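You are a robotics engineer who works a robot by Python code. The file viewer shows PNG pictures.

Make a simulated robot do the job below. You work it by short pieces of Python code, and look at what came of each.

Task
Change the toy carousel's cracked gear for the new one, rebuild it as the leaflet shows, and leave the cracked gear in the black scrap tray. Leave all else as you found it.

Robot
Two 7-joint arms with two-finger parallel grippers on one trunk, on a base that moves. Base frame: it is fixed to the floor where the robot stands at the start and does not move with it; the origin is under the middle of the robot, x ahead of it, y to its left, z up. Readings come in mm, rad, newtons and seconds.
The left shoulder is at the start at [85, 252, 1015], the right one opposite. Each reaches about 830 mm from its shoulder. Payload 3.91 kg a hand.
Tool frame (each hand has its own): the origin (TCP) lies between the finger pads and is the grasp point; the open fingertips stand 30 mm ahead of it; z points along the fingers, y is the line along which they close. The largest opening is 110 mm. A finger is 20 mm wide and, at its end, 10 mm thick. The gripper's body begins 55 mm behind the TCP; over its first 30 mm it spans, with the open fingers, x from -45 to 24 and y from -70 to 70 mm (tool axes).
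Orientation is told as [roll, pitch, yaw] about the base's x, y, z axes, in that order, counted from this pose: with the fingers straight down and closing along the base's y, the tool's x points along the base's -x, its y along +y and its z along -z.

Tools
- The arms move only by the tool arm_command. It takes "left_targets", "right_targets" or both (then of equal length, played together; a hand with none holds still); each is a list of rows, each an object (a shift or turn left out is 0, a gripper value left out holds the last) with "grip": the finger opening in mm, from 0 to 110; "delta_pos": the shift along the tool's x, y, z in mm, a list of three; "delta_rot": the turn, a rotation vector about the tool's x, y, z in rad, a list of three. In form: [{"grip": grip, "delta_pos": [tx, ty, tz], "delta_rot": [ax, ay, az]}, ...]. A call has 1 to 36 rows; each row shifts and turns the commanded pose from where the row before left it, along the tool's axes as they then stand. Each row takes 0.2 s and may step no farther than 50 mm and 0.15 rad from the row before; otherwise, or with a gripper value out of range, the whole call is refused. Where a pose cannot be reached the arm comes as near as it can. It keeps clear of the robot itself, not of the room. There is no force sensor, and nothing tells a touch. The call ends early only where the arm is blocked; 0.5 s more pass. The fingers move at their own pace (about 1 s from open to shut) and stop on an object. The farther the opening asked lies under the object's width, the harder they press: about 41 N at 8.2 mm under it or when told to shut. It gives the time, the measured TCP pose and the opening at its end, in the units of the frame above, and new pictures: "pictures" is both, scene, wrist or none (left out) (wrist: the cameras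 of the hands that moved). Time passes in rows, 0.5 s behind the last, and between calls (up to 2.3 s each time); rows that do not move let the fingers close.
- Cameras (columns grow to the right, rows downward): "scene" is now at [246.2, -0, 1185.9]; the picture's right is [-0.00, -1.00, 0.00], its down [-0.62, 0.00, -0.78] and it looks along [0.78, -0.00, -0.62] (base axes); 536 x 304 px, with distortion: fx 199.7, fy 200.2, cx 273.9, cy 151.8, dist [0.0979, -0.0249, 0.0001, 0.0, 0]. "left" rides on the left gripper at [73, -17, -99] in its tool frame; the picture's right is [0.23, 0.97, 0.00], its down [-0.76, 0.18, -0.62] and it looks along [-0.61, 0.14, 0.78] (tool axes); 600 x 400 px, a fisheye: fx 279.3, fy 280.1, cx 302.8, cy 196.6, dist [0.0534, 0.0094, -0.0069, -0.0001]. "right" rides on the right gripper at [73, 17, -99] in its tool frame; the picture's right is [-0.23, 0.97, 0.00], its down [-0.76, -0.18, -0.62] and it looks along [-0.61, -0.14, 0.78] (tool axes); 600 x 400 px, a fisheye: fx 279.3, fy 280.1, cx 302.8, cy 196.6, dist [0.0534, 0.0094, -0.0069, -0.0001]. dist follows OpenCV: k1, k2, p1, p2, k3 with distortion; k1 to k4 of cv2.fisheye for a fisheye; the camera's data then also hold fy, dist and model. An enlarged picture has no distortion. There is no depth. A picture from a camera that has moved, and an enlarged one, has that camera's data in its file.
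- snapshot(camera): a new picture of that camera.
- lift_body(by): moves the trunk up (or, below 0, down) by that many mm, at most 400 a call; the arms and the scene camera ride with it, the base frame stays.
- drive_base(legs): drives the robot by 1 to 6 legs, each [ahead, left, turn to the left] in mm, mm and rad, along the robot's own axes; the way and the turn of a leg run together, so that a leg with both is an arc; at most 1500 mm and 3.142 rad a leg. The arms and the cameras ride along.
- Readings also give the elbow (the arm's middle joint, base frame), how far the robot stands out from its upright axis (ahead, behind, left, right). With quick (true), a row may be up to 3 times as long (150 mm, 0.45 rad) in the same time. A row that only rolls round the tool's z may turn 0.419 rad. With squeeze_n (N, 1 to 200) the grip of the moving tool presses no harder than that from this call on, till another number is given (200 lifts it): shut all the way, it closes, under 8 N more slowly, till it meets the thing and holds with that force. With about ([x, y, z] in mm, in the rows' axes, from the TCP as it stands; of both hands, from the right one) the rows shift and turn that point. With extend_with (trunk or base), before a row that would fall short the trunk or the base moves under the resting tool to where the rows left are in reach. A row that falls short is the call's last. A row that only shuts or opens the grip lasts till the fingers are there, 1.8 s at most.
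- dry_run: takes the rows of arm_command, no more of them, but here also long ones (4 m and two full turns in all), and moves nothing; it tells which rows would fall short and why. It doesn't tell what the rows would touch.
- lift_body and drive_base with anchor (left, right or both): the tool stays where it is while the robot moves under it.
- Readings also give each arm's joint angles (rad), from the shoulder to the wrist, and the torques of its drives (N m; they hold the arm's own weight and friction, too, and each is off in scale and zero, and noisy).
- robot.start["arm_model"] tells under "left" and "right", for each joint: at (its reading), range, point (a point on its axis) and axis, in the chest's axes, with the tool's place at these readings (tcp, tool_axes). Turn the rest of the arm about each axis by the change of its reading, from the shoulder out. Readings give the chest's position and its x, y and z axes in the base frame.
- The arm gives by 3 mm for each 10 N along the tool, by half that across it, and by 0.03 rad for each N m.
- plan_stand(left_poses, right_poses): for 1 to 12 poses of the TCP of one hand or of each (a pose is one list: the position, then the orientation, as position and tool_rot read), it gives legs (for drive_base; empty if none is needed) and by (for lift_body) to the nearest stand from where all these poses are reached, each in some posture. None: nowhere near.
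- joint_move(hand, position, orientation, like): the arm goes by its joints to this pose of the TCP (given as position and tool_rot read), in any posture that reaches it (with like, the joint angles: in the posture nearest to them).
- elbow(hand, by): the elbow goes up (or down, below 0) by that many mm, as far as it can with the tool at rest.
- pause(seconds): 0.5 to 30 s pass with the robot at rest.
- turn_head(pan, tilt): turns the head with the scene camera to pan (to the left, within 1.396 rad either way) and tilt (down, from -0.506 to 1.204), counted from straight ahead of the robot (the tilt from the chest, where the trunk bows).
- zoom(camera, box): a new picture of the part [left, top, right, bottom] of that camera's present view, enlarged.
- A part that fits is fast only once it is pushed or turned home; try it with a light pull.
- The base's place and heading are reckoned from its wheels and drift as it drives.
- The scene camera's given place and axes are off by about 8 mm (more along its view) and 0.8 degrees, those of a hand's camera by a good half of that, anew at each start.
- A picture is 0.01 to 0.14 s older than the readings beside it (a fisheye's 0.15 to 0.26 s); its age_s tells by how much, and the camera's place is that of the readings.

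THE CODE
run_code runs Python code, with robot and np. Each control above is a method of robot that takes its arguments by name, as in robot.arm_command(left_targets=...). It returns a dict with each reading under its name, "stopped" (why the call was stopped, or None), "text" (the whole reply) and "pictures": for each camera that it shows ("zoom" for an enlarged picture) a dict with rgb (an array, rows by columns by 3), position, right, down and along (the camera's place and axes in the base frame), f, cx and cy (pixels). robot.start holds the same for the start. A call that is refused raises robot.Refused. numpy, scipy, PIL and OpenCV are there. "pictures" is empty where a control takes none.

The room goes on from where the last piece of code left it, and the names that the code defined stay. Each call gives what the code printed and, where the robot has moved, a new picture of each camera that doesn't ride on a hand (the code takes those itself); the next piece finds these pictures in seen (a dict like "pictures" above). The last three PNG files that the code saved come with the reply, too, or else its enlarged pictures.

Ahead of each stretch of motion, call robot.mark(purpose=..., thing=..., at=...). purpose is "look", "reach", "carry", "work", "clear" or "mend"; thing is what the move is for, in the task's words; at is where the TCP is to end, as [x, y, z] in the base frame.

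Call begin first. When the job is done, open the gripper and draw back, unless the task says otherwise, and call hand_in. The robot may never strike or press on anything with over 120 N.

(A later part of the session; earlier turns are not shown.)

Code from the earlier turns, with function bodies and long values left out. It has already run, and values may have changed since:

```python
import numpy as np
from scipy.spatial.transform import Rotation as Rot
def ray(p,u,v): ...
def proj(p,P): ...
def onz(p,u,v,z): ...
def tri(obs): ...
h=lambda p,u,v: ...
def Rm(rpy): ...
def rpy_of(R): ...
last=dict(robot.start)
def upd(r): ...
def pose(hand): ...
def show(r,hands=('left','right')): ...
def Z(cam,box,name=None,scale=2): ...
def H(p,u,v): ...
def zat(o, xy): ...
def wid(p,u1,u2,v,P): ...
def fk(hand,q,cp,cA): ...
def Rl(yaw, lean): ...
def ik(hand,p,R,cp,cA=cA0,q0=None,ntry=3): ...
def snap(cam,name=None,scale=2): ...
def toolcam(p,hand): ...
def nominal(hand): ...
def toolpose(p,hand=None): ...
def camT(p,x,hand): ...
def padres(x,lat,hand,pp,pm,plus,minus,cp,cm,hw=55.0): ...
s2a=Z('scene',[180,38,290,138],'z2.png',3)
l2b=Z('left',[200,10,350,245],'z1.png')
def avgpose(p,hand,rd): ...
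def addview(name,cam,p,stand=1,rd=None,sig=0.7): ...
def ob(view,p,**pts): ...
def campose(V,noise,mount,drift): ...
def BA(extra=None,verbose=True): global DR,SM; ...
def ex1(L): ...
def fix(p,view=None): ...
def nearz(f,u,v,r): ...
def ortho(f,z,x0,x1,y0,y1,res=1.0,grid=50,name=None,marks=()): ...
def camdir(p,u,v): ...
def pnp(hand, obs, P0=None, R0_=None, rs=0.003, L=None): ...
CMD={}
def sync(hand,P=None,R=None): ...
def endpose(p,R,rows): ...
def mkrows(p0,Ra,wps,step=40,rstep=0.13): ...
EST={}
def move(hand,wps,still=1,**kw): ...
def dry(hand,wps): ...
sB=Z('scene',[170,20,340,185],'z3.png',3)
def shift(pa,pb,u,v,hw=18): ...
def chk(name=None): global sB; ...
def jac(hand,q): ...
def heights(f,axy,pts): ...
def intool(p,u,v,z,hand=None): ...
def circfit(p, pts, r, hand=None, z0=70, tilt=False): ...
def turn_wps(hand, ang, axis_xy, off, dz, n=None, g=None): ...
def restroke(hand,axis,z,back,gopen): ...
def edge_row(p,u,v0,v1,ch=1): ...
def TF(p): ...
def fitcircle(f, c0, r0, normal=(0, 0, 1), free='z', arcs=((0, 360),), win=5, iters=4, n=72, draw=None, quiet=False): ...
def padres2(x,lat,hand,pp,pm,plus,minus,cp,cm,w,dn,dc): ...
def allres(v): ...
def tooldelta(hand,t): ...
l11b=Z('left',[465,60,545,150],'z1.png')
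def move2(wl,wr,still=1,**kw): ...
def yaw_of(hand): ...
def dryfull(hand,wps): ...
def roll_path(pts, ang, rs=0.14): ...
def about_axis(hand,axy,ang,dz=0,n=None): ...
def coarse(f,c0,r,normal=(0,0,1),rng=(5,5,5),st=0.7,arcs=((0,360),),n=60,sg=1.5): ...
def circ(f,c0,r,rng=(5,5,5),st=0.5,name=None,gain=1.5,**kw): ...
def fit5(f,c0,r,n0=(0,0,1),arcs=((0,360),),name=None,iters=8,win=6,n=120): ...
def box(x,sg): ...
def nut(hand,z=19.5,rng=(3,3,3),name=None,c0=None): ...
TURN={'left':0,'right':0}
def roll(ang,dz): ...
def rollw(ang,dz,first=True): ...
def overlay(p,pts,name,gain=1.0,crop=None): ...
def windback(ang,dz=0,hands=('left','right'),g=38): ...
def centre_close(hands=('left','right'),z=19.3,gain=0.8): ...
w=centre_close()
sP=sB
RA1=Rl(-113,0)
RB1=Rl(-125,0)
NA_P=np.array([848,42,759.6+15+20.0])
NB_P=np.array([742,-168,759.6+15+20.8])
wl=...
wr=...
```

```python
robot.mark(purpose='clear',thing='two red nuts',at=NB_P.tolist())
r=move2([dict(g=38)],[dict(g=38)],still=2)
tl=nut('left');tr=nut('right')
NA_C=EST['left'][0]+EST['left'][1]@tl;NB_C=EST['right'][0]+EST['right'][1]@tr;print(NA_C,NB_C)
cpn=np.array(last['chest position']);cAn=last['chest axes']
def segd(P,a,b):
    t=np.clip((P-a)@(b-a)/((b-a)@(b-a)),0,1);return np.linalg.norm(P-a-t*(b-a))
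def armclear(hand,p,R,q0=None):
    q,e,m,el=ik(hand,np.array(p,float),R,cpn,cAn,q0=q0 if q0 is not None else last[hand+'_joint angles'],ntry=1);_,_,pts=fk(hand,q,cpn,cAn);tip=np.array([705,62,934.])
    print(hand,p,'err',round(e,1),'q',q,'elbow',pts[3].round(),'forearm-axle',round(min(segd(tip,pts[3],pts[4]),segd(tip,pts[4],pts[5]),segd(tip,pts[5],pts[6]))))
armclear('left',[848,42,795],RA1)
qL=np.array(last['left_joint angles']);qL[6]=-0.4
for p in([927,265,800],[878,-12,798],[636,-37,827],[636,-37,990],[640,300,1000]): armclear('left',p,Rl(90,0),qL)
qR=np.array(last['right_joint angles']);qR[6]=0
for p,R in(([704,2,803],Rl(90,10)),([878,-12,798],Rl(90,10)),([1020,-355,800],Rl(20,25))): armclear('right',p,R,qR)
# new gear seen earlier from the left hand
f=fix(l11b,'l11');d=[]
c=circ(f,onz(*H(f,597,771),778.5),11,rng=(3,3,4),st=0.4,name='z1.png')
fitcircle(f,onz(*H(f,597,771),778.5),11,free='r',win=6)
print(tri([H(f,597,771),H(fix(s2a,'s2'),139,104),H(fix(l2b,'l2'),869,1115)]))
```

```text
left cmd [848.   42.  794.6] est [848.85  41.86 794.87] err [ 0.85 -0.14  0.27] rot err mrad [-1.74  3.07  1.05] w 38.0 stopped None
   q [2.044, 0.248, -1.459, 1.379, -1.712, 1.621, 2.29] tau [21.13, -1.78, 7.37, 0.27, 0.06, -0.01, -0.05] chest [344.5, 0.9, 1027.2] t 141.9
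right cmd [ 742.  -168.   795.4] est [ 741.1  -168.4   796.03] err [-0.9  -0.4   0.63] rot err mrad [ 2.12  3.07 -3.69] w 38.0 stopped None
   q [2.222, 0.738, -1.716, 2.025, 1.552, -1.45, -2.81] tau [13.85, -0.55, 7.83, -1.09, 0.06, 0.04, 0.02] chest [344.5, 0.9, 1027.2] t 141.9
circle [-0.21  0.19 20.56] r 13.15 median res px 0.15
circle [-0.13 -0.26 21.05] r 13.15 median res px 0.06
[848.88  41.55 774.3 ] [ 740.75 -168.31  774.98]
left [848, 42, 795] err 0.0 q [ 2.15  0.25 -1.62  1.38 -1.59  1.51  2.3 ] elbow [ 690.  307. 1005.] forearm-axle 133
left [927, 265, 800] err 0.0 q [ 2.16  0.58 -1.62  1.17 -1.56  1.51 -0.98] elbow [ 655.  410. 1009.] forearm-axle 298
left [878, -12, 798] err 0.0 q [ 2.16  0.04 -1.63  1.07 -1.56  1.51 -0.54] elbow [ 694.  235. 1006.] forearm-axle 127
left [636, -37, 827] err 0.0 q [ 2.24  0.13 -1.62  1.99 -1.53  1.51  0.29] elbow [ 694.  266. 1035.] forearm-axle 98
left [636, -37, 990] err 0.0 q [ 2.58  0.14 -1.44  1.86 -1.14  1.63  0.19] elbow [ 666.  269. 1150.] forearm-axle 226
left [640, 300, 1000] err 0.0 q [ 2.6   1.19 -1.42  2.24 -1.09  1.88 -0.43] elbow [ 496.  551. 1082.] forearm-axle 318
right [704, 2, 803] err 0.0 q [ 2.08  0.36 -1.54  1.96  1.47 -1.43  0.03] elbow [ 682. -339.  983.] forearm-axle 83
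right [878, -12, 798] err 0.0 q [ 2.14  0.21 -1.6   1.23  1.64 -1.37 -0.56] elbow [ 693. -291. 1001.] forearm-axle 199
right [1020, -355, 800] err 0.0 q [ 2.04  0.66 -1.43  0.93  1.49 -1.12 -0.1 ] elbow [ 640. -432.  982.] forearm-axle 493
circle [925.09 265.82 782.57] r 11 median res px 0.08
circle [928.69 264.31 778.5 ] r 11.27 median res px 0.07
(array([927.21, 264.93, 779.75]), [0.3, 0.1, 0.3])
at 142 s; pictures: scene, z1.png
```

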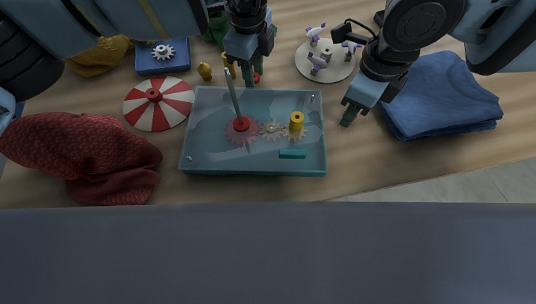

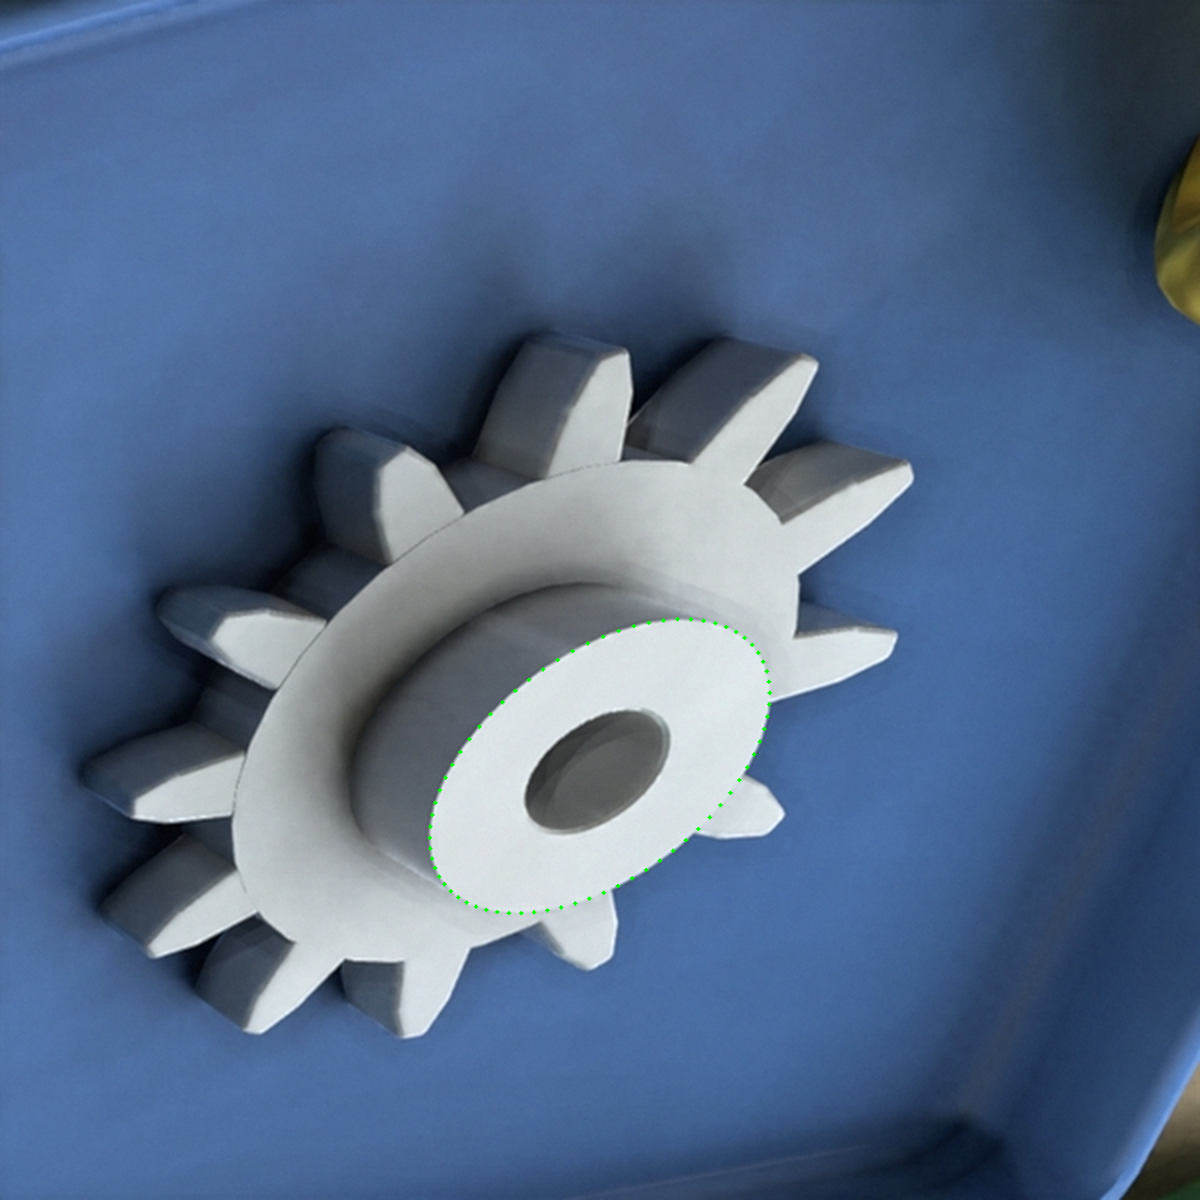

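```python
GN=np.array([927.2,264.9,779.7])
print(heights(f,GN[:2],[(420,645,11.2)]))
print([onz(*H(f,u,v),z).round(1) for u,v,z in((622,353,769.7),(545,335,761.7),(908,468,769.7),(135,808,769.7),(83,775,761.7))])
sync('left',*EST['left']);sync('right',*EST['right'])
RG=Rl(90,0)
wl=[dict(d=[0,0,30],step=15),dict(d=[0,0,50],rv=[0,0,0.28],rstep=0.145),dict(p=[915,240,880],rv=[0,0,0.85],rstep=0.145),dict(R=RG,rstep=0.41),dict(p=GN+[0,0,55],g=36,step=25),dict(p=GN+[0,0,36],step=10)]
wr=[dict(d=[0,0,30],step=15),dict(d=[0,0,50],rv=[0,0,0.28],rstep=0.145),dict(p=[705,-290,900],rv=[0,0,0.72],rstep=0.145),dict(R=RG,rstep=0.41),dict(R=Rl(90,10),g=34)]
dryfull('left',wl);dryfull('right',wr)
robot.mark(purpose='reach',thing='new gear',at=(GN+[0,0,22]).tolist())
r=move2(wl,wr,still=2)
lg=Z('left',[240,80,390,230],'z1.png')
```

```text
[np.float64(769.52)]
[array([922.4, 291.8, 769.7]), array([922.5, 291.7, 761.7]), array([947.6, 283.2, 769.7]), array([900.6, 259.3, 769.7]), array([900.6, 259.3, 761.7])]
19 every row is in reach
15 every row is in reach
left cmd [927.2 264.9 815.7] est [927.03 265.87 815.5 ] err [-0.17  0.97 -0.2 ] rot err mrad [-2.05  3.06 -2.58] w 35.8 stopped None
   q [2.096, 0.579, -1.435, 1.173, -1.669, 1.623, -0.99] tau [21.71, -0.96, 6.79, -0.46, 0.05, -0.05, -0.02] chest [345.5, -0.2, 1025.0] t 146.2
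right cmd [ 705. -290.  900.] est [ 705.06 -289.12  899.18] err [ 0.06  0.88 -0.82] rot err mrad [ 2.2  -6.07  0.19] w 34.0 stopped None
   q [2.494, 1.213, -1.688, 2.155, 1.855, -1.51, -0.625] tau [9.31, -3.31, 7.6, -2.18, 0.14, 0.16, 0.02] chest [345.5, -0.2, 1025.0] t 146.2
at 146 s; pictures: scene, z1.png
```

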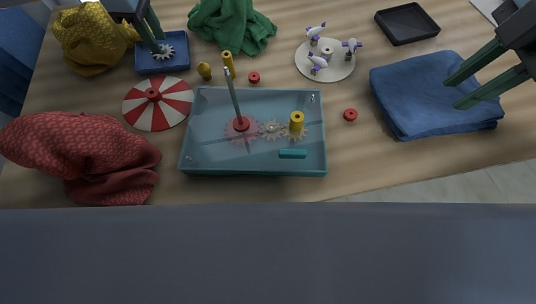

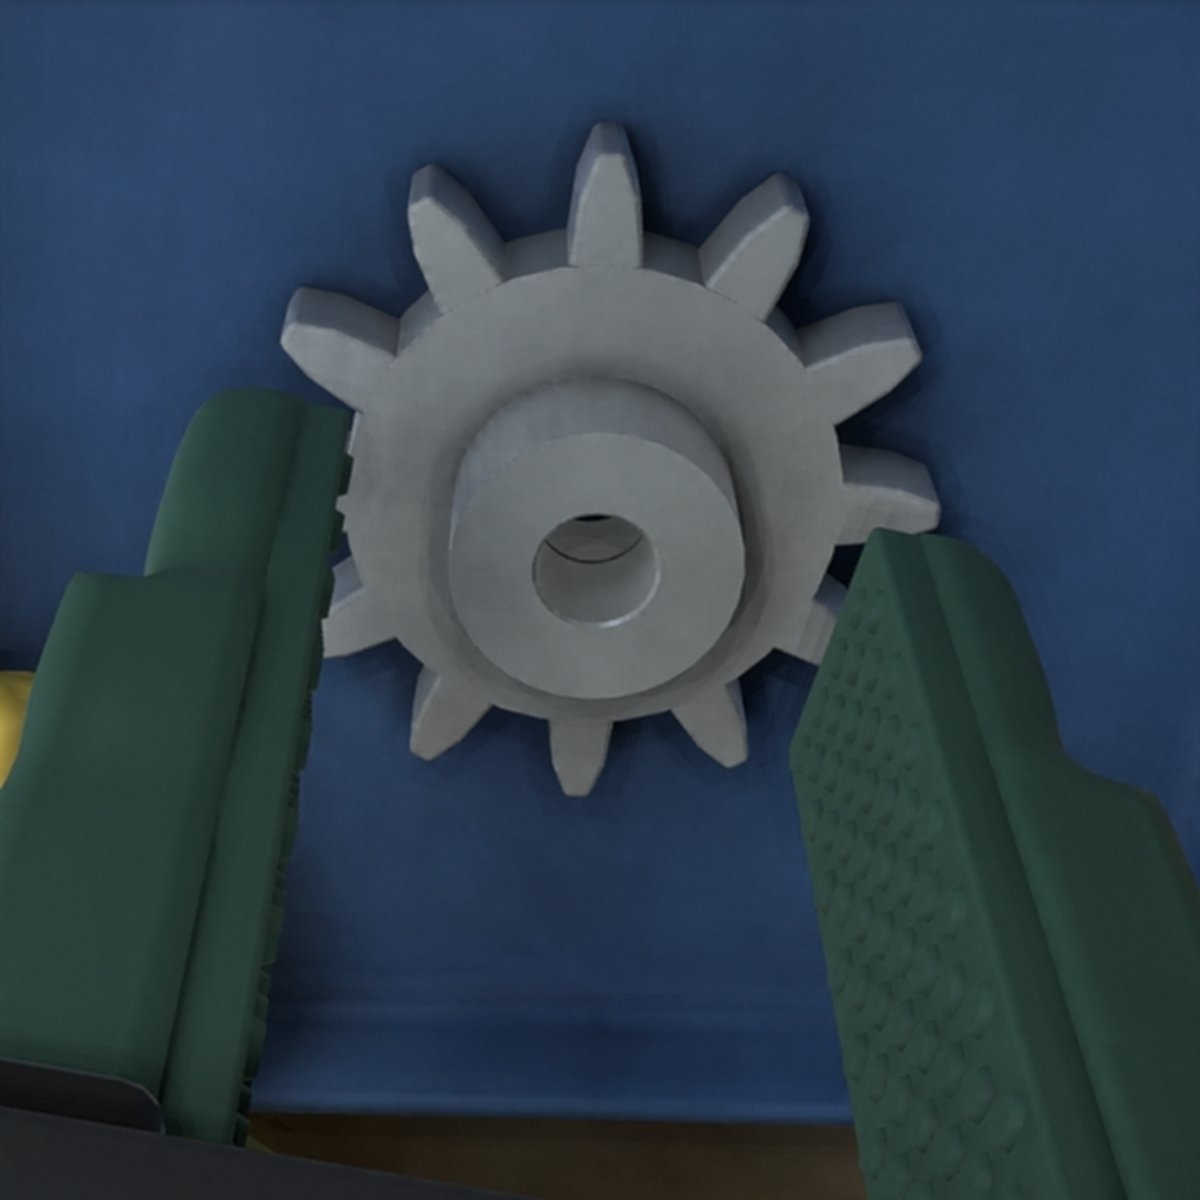

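```python
sG=Z('scene',[220,105,315,160],'z3.png',3);addview('sG','scene',sG)
t=circ(TF(lg),intool(lg,597,570,36),11,rng=(1.5,1.5,3),st=0.3,name='z1.png')
sync('left',*EST['left'])
r=move('left',[dict(d=tooldelta('left',t-[0,0,26]),g=32),dict(d=[0,0,-4]),dict(g=0)],still=0)
GI=np.array([878,-12,759.6+18+22])
robot.mark(purpose='carry',thing='new gear',at=GI.tolist())
r=move('left',[dict(d=[0,0,10],n=2)],still=1)
lg=Z('left',[240,80,390,230]);t=circ(TF(lg),[0,0,22],11,rng=(2,2,3),st=0.3,name='z2.png')
```

```text
circle [-0.29  1.29 34.48] r 11 median res px 0.06
left cmd [925.72 266.14 803.03] est [925.98 264.22 802.55] err [ 0.26 -1.92 -0.48] rot err mrad [-0.42 -1.02  0.08] w 20.4 stopped None
   q [2.075, 0.583, -1.44, 1.182, -1.677, 1.602, -0.984] tau [21.82, -0.67, 7.12, -0.32, 0.1, 0.01, -0.03] chest [345.5, -0.1, 1025.0] t 147.4
left cmd [925.72 266.14 813.03] est [925.08 264.8  812.04] err [-0.64 -1.33 -0.99] rot err mrad [-0.73 -0.45 -0.67] w 20.4 stopped None
   q [2.096, 0.585, -1.456, 1.18, -1.658, 1.606, -0.984] tau [22.25, -1.06, 7.38, -0.65, 0.14, 0.07, -0.05] chest [344.1, 1.7, 1027.5] t 148.4
circle [-0.89  0.01 21.57] r 11 median res px 0.02
at 148 s; pictures: scene, z3.png, z1.png, z2.png
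```

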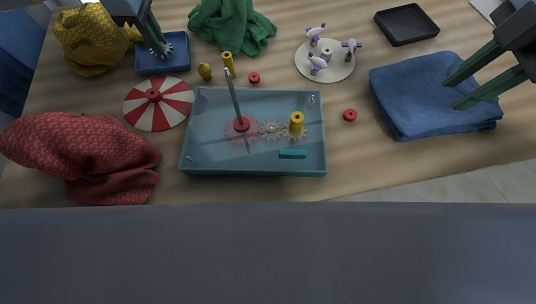

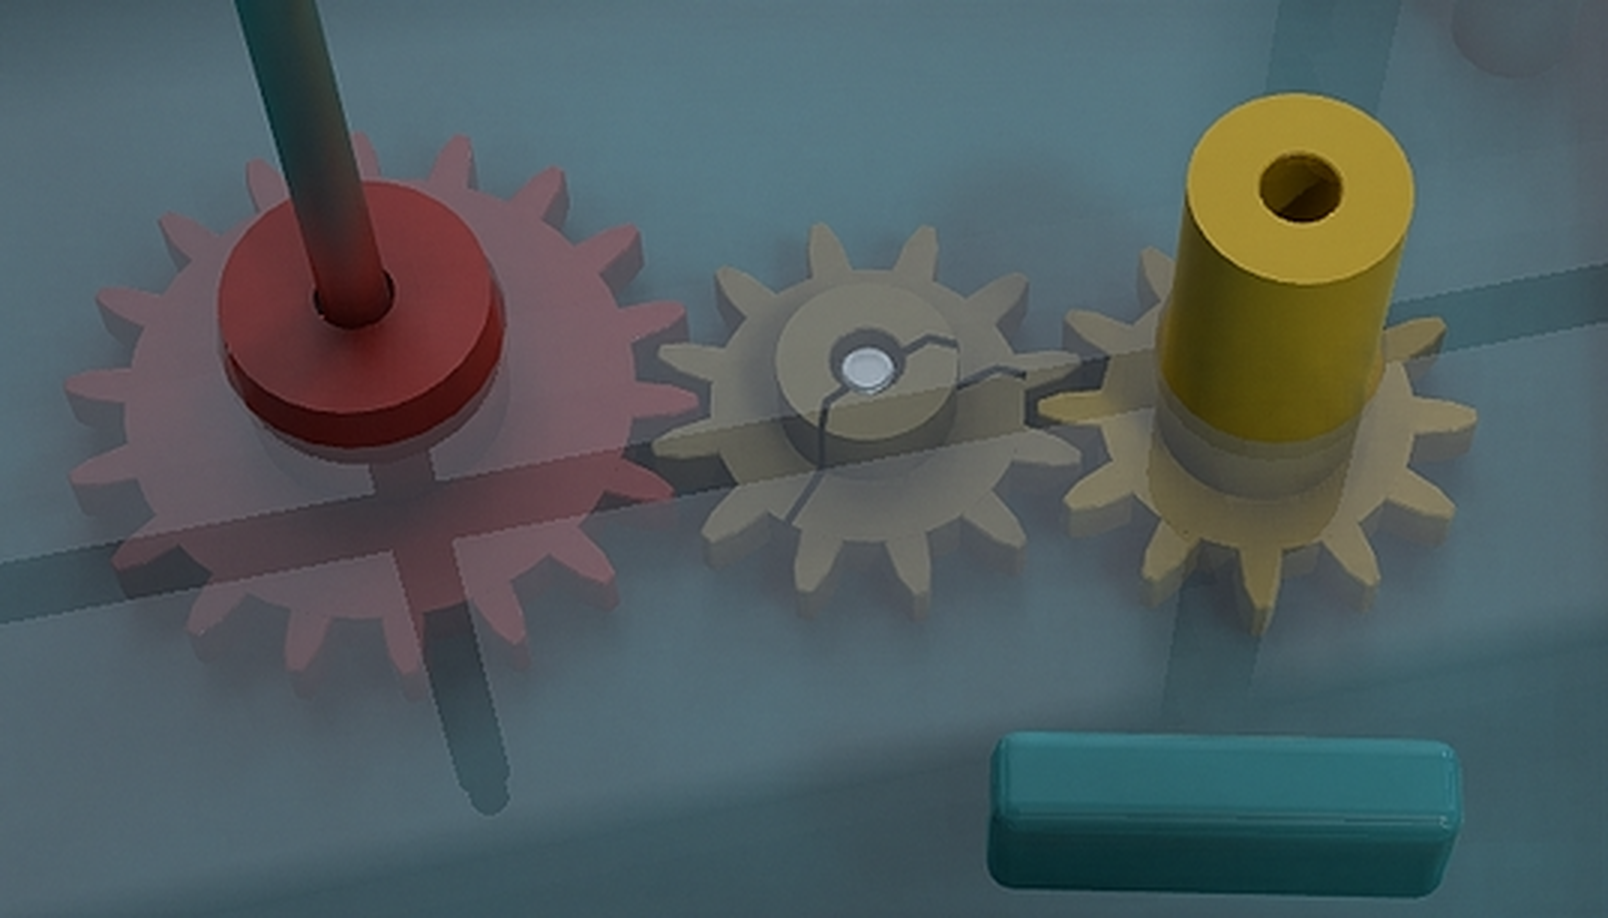

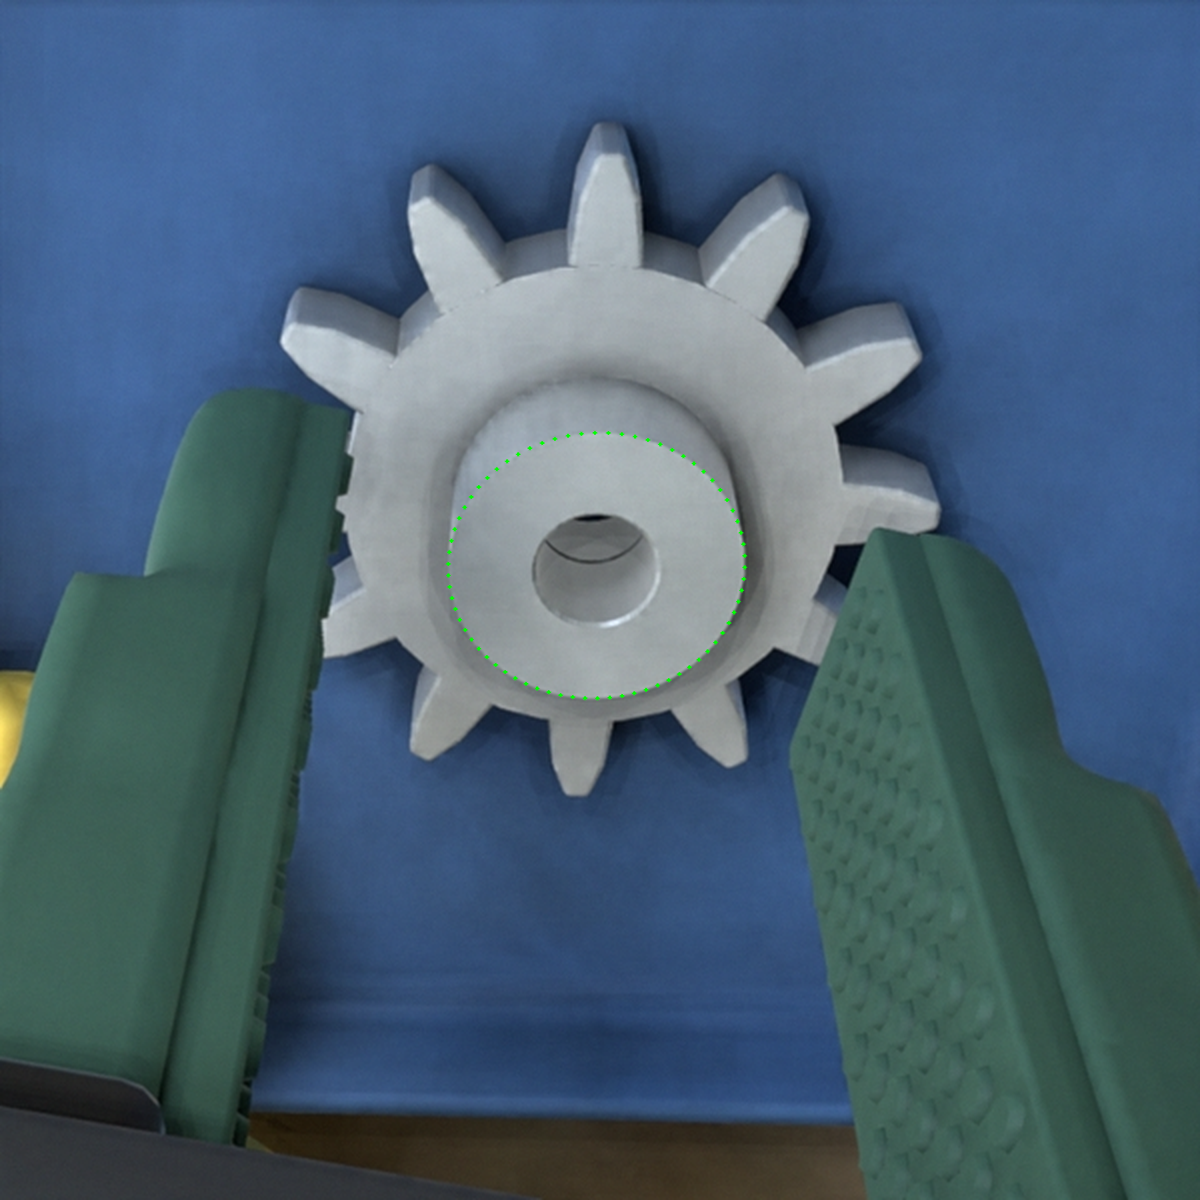

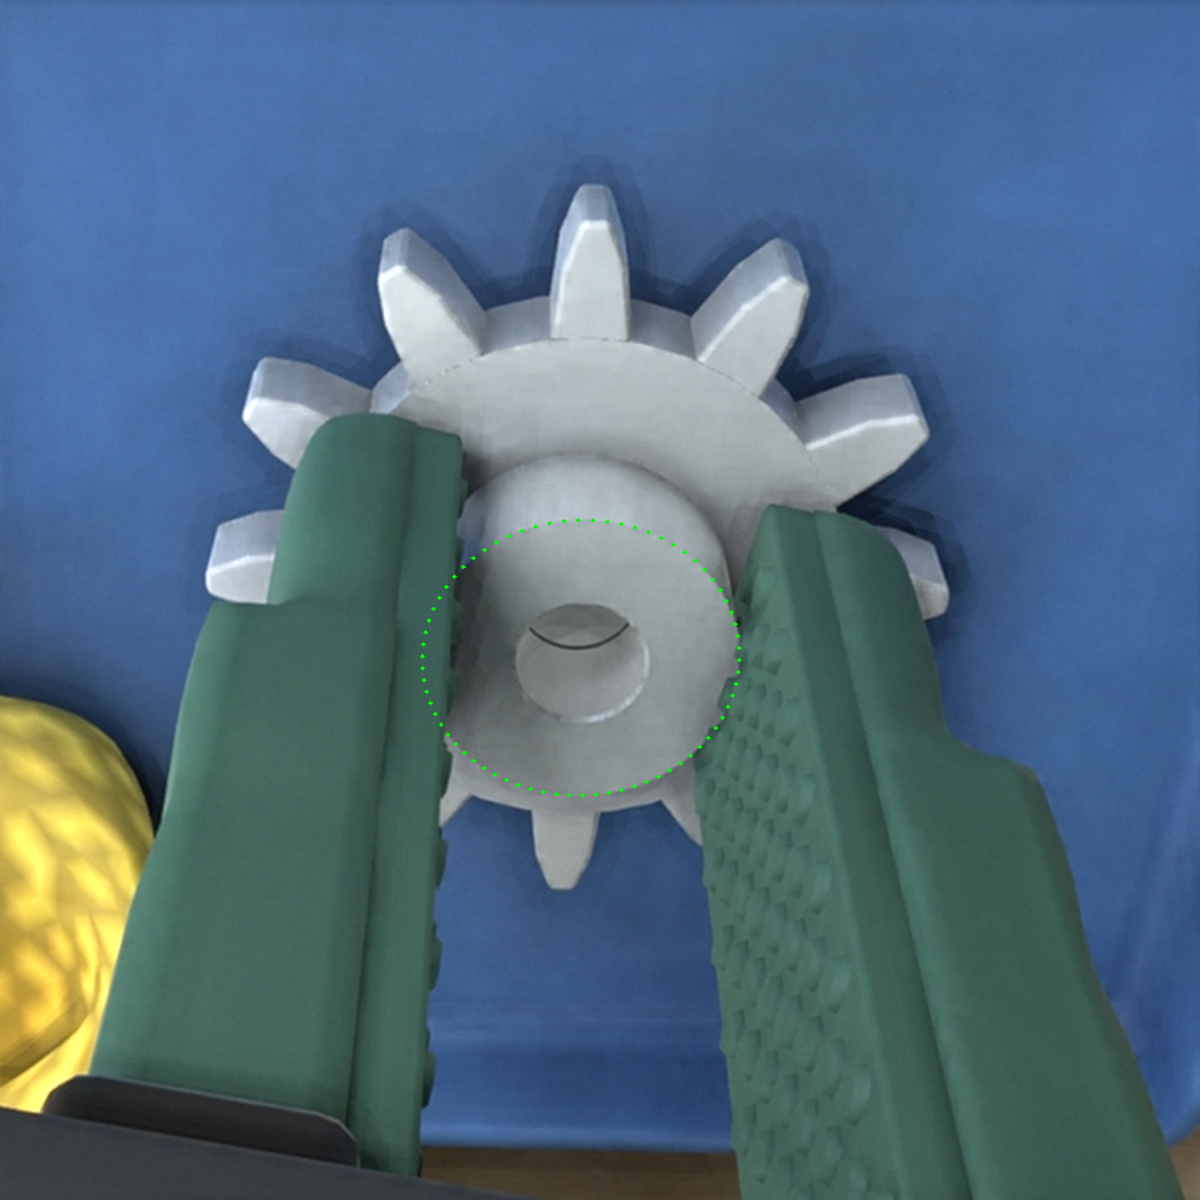

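```python
import inspect
print({h:(np.round(CMD[h][0],1),np.round(EST[h][0],1)) for h in ('left','right')})
print(GI)
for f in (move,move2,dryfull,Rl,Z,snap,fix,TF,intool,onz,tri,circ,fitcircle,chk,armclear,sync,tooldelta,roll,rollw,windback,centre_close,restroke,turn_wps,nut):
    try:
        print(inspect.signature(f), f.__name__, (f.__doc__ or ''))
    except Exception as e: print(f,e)
s=Z('scene',[0,0,536,304],'s_all',2)
```

```text
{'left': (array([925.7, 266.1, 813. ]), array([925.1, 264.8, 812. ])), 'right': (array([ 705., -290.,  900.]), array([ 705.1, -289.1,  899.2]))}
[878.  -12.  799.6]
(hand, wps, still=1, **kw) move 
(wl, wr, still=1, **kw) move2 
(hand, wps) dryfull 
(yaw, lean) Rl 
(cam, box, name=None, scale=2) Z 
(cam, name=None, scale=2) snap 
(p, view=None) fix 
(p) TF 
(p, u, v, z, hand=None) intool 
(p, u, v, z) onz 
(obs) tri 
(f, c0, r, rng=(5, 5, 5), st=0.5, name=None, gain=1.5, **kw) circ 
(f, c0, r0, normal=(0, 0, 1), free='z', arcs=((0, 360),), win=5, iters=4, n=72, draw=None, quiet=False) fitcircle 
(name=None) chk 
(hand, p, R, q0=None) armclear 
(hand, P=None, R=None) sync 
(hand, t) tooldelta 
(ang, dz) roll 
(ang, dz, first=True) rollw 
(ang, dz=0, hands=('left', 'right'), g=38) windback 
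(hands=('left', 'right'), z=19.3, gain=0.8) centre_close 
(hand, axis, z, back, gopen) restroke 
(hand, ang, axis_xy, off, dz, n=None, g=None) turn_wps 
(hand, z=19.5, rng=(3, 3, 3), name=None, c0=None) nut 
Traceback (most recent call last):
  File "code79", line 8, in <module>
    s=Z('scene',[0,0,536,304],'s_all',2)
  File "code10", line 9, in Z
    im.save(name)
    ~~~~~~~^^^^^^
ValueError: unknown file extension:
at 148 s; pictures: 366_zoom.png
```

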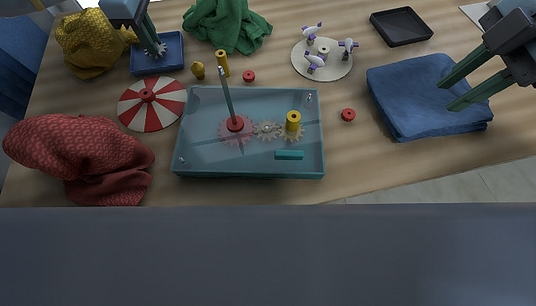

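```python
s=Z('scene',[110,10,370,190],'s_a.png',2)
print(s['rgb'].shape, s.keys())
```

```text
(306, 536, 3) dict_keys(['position', 'right', 'down', 'along', 'f', 'cx', 'cy', 'age_s', 'rgb', 'cam', 'scale'])
at 148 s; pictures: s_a.png
```

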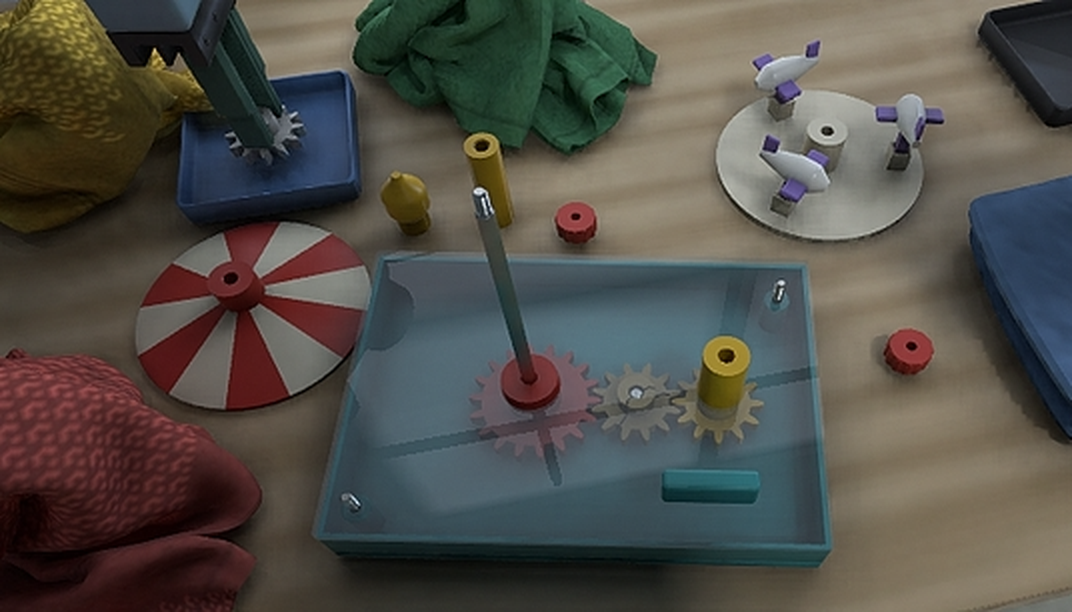

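```python
s=Z('scene',[170,10,380,130],None)
f=fix(s)
im=ortho(f,760,760,1020,-220,180,0.4,50,'o.png',marks=[(878,-12,27.3)])
R0=Rl(90,0)
w=[dict(p=np.array([922,255,860.]),step=30),dict(p=np.array([905,200,895.]),step=45),dict(p=np.array([880,30,885.]),step=48),dict(p=np.array([878,-12,845.]),step=35),dict(p=np.array([878,-12,810.]),step=20)]
dryfull('left',w)
```

```text
12 every row is in reach
at 148 s; pictures: scene, o.png
```

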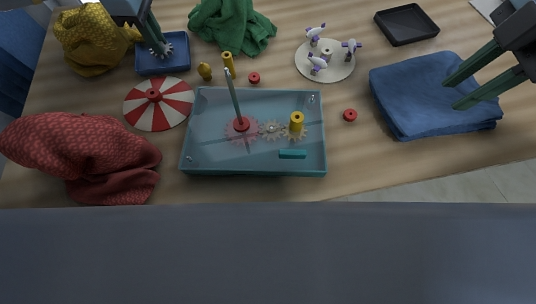

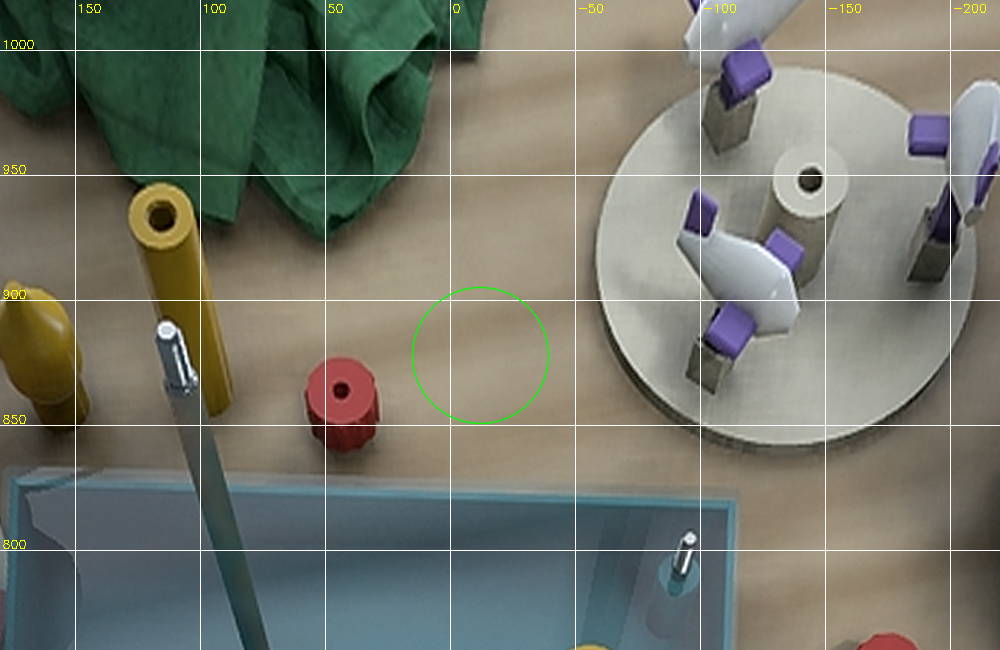

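```python
print(armclear('left',np.array([878,-12,799.]),Rl(90,0)))
robot.mark(purpose='carry',thing='new gear',at=[878,-12,799.5])
w=[dict(p=np.array([922,255,855.]),step=30),dict(p=np.array([908,205,890.]),step=35),dict(p=np.array([882,40,885.]),step=48),dict(p=np.array([878,-5,860.]),step=35),dict(p=np.array([878,-12,830.]),step=35),dict(p=np.array([878,-12,806.]),step=15)]
move('left',w,still=2)
l=Z('left',[200,100,400,260],'l.png',2)
s=Z('scene',[220,30,330,110],'s.png',2)
```

```text
left [878. -12. 799.] err 0.0 q [ 2.16  0.04 -1.63  1.07 -1.56  1.51  1.03] elbow [ 694.  235. 1007.] forearm-axle 127
None
left cmd [878. -12. 806.] est [878.29 -13.22 806.25] err [ 0.29 -1.22  0.25] rot err mrad [  1.04  -0.28 784.55] w 20.4 stopped None
   q [2.094, 0.035, -1.482, 1.068, -1.684, 1.602, -0.546] tau [22.32, -0.91, 6.57, 0.08, 0.12, 0.04, 0.0] chest [343.9, 1.7, 1027.5] t 151.5
at 152 s; pictures: scene, l.png, s.png
```

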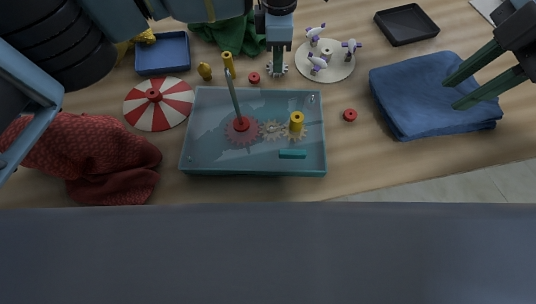

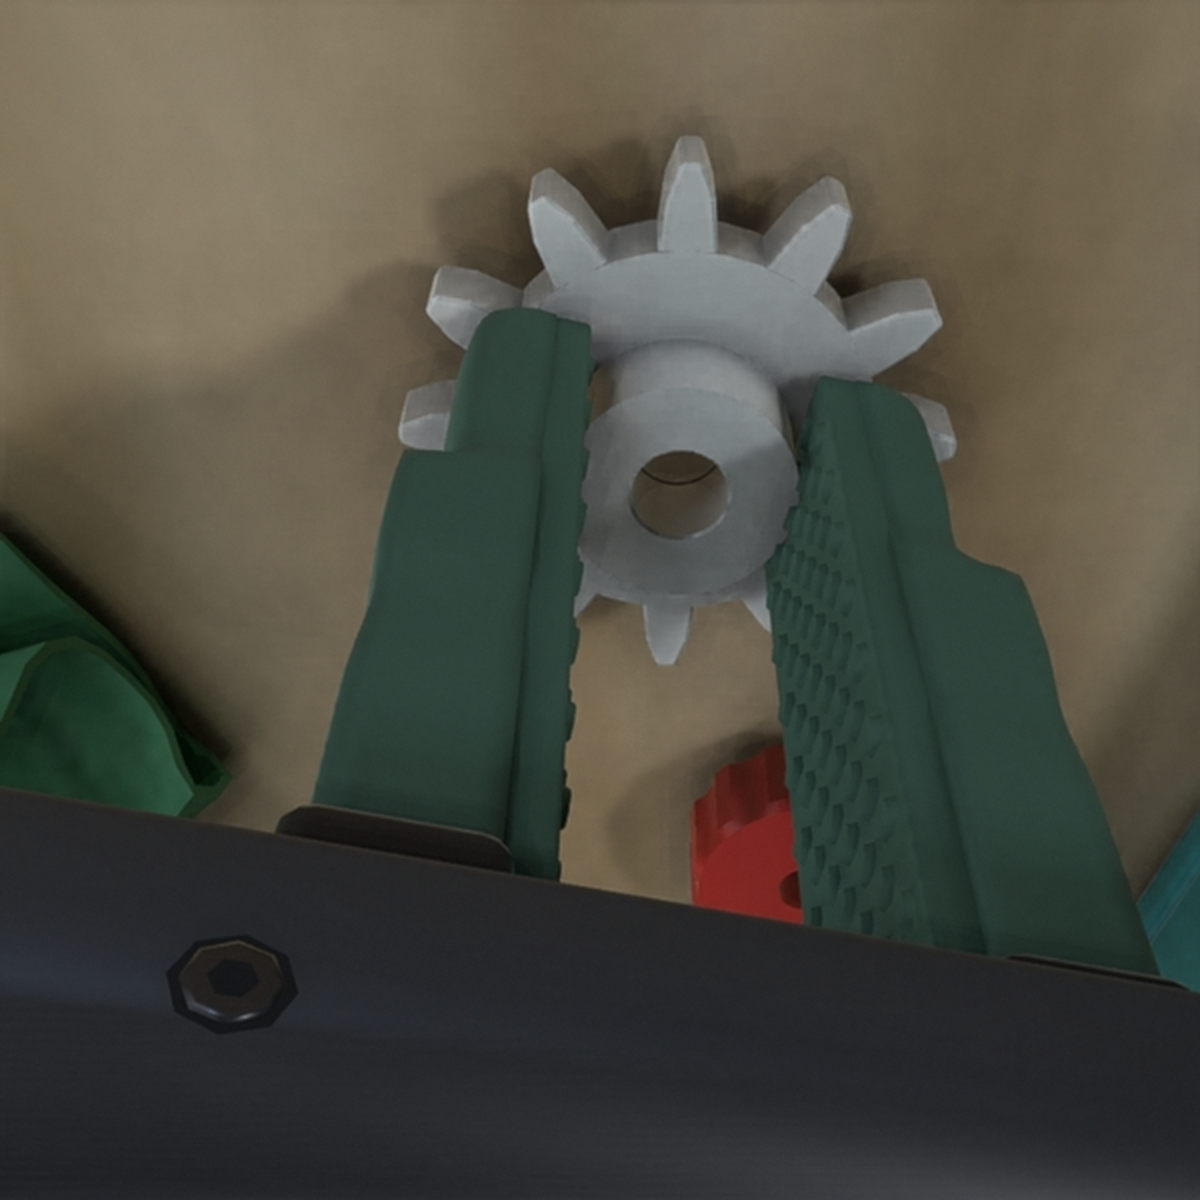

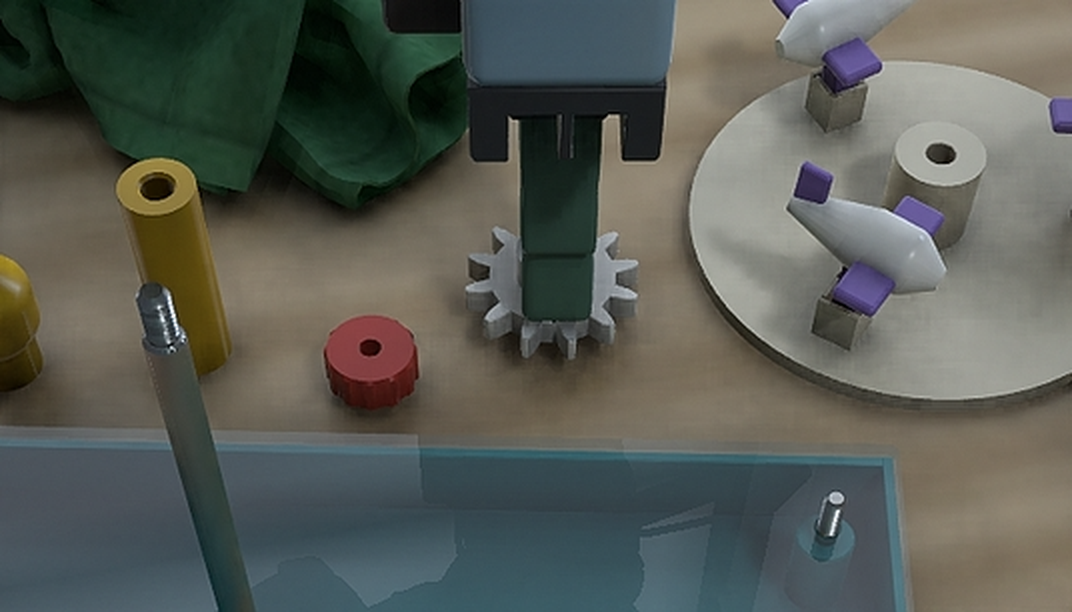

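```python
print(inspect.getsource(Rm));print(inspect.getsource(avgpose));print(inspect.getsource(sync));print(R0.round(3))
R0=np.diag([-1.,1.,-1.])
EST['left']=avgpose(snap('left'),'left',last)
print(EST['left'][0],Rot.from_matrix(EST['left'][1]@CMD['left'][1].T).as_rotvec()*1000, (Rl(90,0)@CMD['left'][1].T).round(4))
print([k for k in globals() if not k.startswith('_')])
```

```text
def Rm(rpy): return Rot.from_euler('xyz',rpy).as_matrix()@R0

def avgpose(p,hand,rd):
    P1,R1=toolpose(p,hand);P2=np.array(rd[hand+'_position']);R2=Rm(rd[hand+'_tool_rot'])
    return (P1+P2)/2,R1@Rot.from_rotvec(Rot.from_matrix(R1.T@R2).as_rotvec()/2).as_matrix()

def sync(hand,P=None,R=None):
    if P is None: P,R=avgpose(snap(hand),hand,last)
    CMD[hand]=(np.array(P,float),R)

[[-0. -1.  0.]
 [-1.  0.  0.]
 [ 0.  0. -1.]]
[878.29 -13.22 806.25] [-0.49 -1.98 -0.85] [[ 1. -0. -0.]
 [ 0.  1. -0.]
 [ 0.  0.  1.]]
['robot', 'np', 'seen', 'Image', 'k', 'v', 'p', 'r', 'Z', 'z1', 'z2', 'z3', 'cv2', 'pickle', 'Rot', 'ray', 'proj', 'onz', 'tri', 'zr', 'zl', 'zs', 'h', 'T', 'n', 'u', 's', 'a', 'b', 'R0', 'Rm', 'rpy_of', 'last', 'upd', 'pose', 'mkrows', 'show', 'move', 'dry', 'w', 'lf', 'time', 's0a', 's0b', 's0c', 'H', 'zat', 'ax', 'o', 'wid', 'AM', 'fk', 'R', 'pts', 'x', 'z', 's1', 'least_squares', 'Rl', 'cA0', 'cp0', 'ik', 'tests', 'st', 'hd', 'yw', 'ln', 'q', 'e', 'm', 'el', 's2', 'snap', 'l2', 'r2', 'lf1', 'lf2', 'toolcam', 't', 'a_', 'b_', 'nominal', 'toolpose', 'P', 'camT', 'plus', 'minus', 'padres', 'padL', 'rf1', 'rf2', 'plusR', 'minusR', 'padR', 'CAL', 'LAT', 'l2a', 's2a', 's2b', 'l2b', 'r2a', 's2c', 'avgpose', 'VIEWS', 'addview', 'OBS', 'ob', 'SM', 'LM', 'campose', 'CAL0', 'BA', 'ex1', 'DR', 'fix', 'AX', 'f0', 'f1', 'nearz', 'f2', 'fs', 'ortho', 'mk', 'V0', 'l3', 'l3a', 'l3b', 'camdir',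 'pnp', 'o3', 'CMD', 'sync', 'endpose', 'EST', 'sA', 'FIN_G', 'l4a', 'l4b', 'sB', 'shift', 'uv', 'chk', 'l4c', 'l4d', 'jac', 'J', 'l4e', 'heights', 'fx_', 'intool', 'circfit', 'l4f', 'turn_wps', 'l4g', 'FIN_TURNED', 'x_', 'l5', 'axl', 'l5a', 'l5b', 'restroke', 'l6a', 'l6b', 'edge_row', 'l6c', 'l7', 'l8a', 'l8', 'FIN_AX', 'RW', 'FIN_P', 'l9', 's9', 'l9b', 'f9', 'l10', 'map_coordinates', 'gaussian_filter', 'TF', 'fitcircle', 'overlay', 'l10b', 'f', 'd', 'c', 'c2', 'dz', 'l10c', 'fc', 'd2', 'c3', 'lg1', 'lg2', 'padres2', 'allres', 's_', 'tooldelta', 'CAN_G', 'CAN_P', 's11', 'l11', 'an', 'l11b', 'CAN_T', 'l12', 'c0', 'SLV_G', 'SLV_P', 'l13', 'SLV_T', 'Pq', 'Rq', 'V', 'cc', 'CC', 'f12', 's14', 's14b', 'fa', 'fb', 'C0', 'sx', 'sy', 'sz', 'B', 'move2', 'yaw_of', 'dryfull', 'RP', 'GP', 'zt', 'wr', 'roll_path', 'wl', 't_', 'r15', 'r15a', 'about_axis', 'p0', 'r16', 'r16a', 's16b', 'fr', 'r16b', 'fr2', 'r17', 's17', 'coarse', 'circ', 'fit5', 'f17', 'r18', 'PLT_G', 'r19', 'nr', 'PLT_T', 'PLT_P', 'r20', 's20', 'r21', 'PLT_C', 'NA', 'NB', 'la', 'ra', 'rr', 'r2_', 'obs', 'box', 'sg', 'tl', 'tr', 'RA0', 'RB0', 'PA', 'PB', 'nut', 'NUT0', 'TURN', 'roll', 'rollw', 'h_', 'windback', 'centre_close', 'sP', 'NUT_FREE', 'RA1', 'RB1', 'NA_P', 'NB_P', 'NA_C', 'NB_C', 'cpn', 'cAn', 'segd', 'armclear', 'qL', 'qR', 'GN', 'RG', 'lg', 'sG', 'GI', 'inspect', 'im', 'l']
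at 152 s; pictures: none, as the robot has not moved
```

```python
move('left',[dict(d=[0,0,-4.5]),dict(d=[0,0,-2.4])],still=2)
l=Z('left',[240,80,390,230],'l.png',2)
c=circ(TF(l),np.array([-0.9,0,21.6]),11,rng=(2,2,2),name='l.png',arcs=((-50,50),(130,230)))
sH=Z('scene',[255,105,335,180],'s.png',2)
fH=fix(sH)
im=ortho(fH,815,590,760,-120,60,0.2,20,'o.png')
```

```text
left cmd [878.  -12.  799.1] est [879.52 -13.63 798.89] err [ 1.52 -1.63 -0.21] rot err mrad [-0.62 -1.81 -0.75] w 20.4 stopped None
   q [2.084, 0.033, -1.487, 1.059, -1.691, 1.59, -0.553] tau [21.59, -1.68, 6.34, 0.19, 0.08, -0.01, 0.01] chest [343.9, 1.7, 1027.5] t 152.4
circle [-0.88  0.02 21.59] r 11 median res px 0.04
at 152 s; pictures: scene, l.png, s.png, o.png
```

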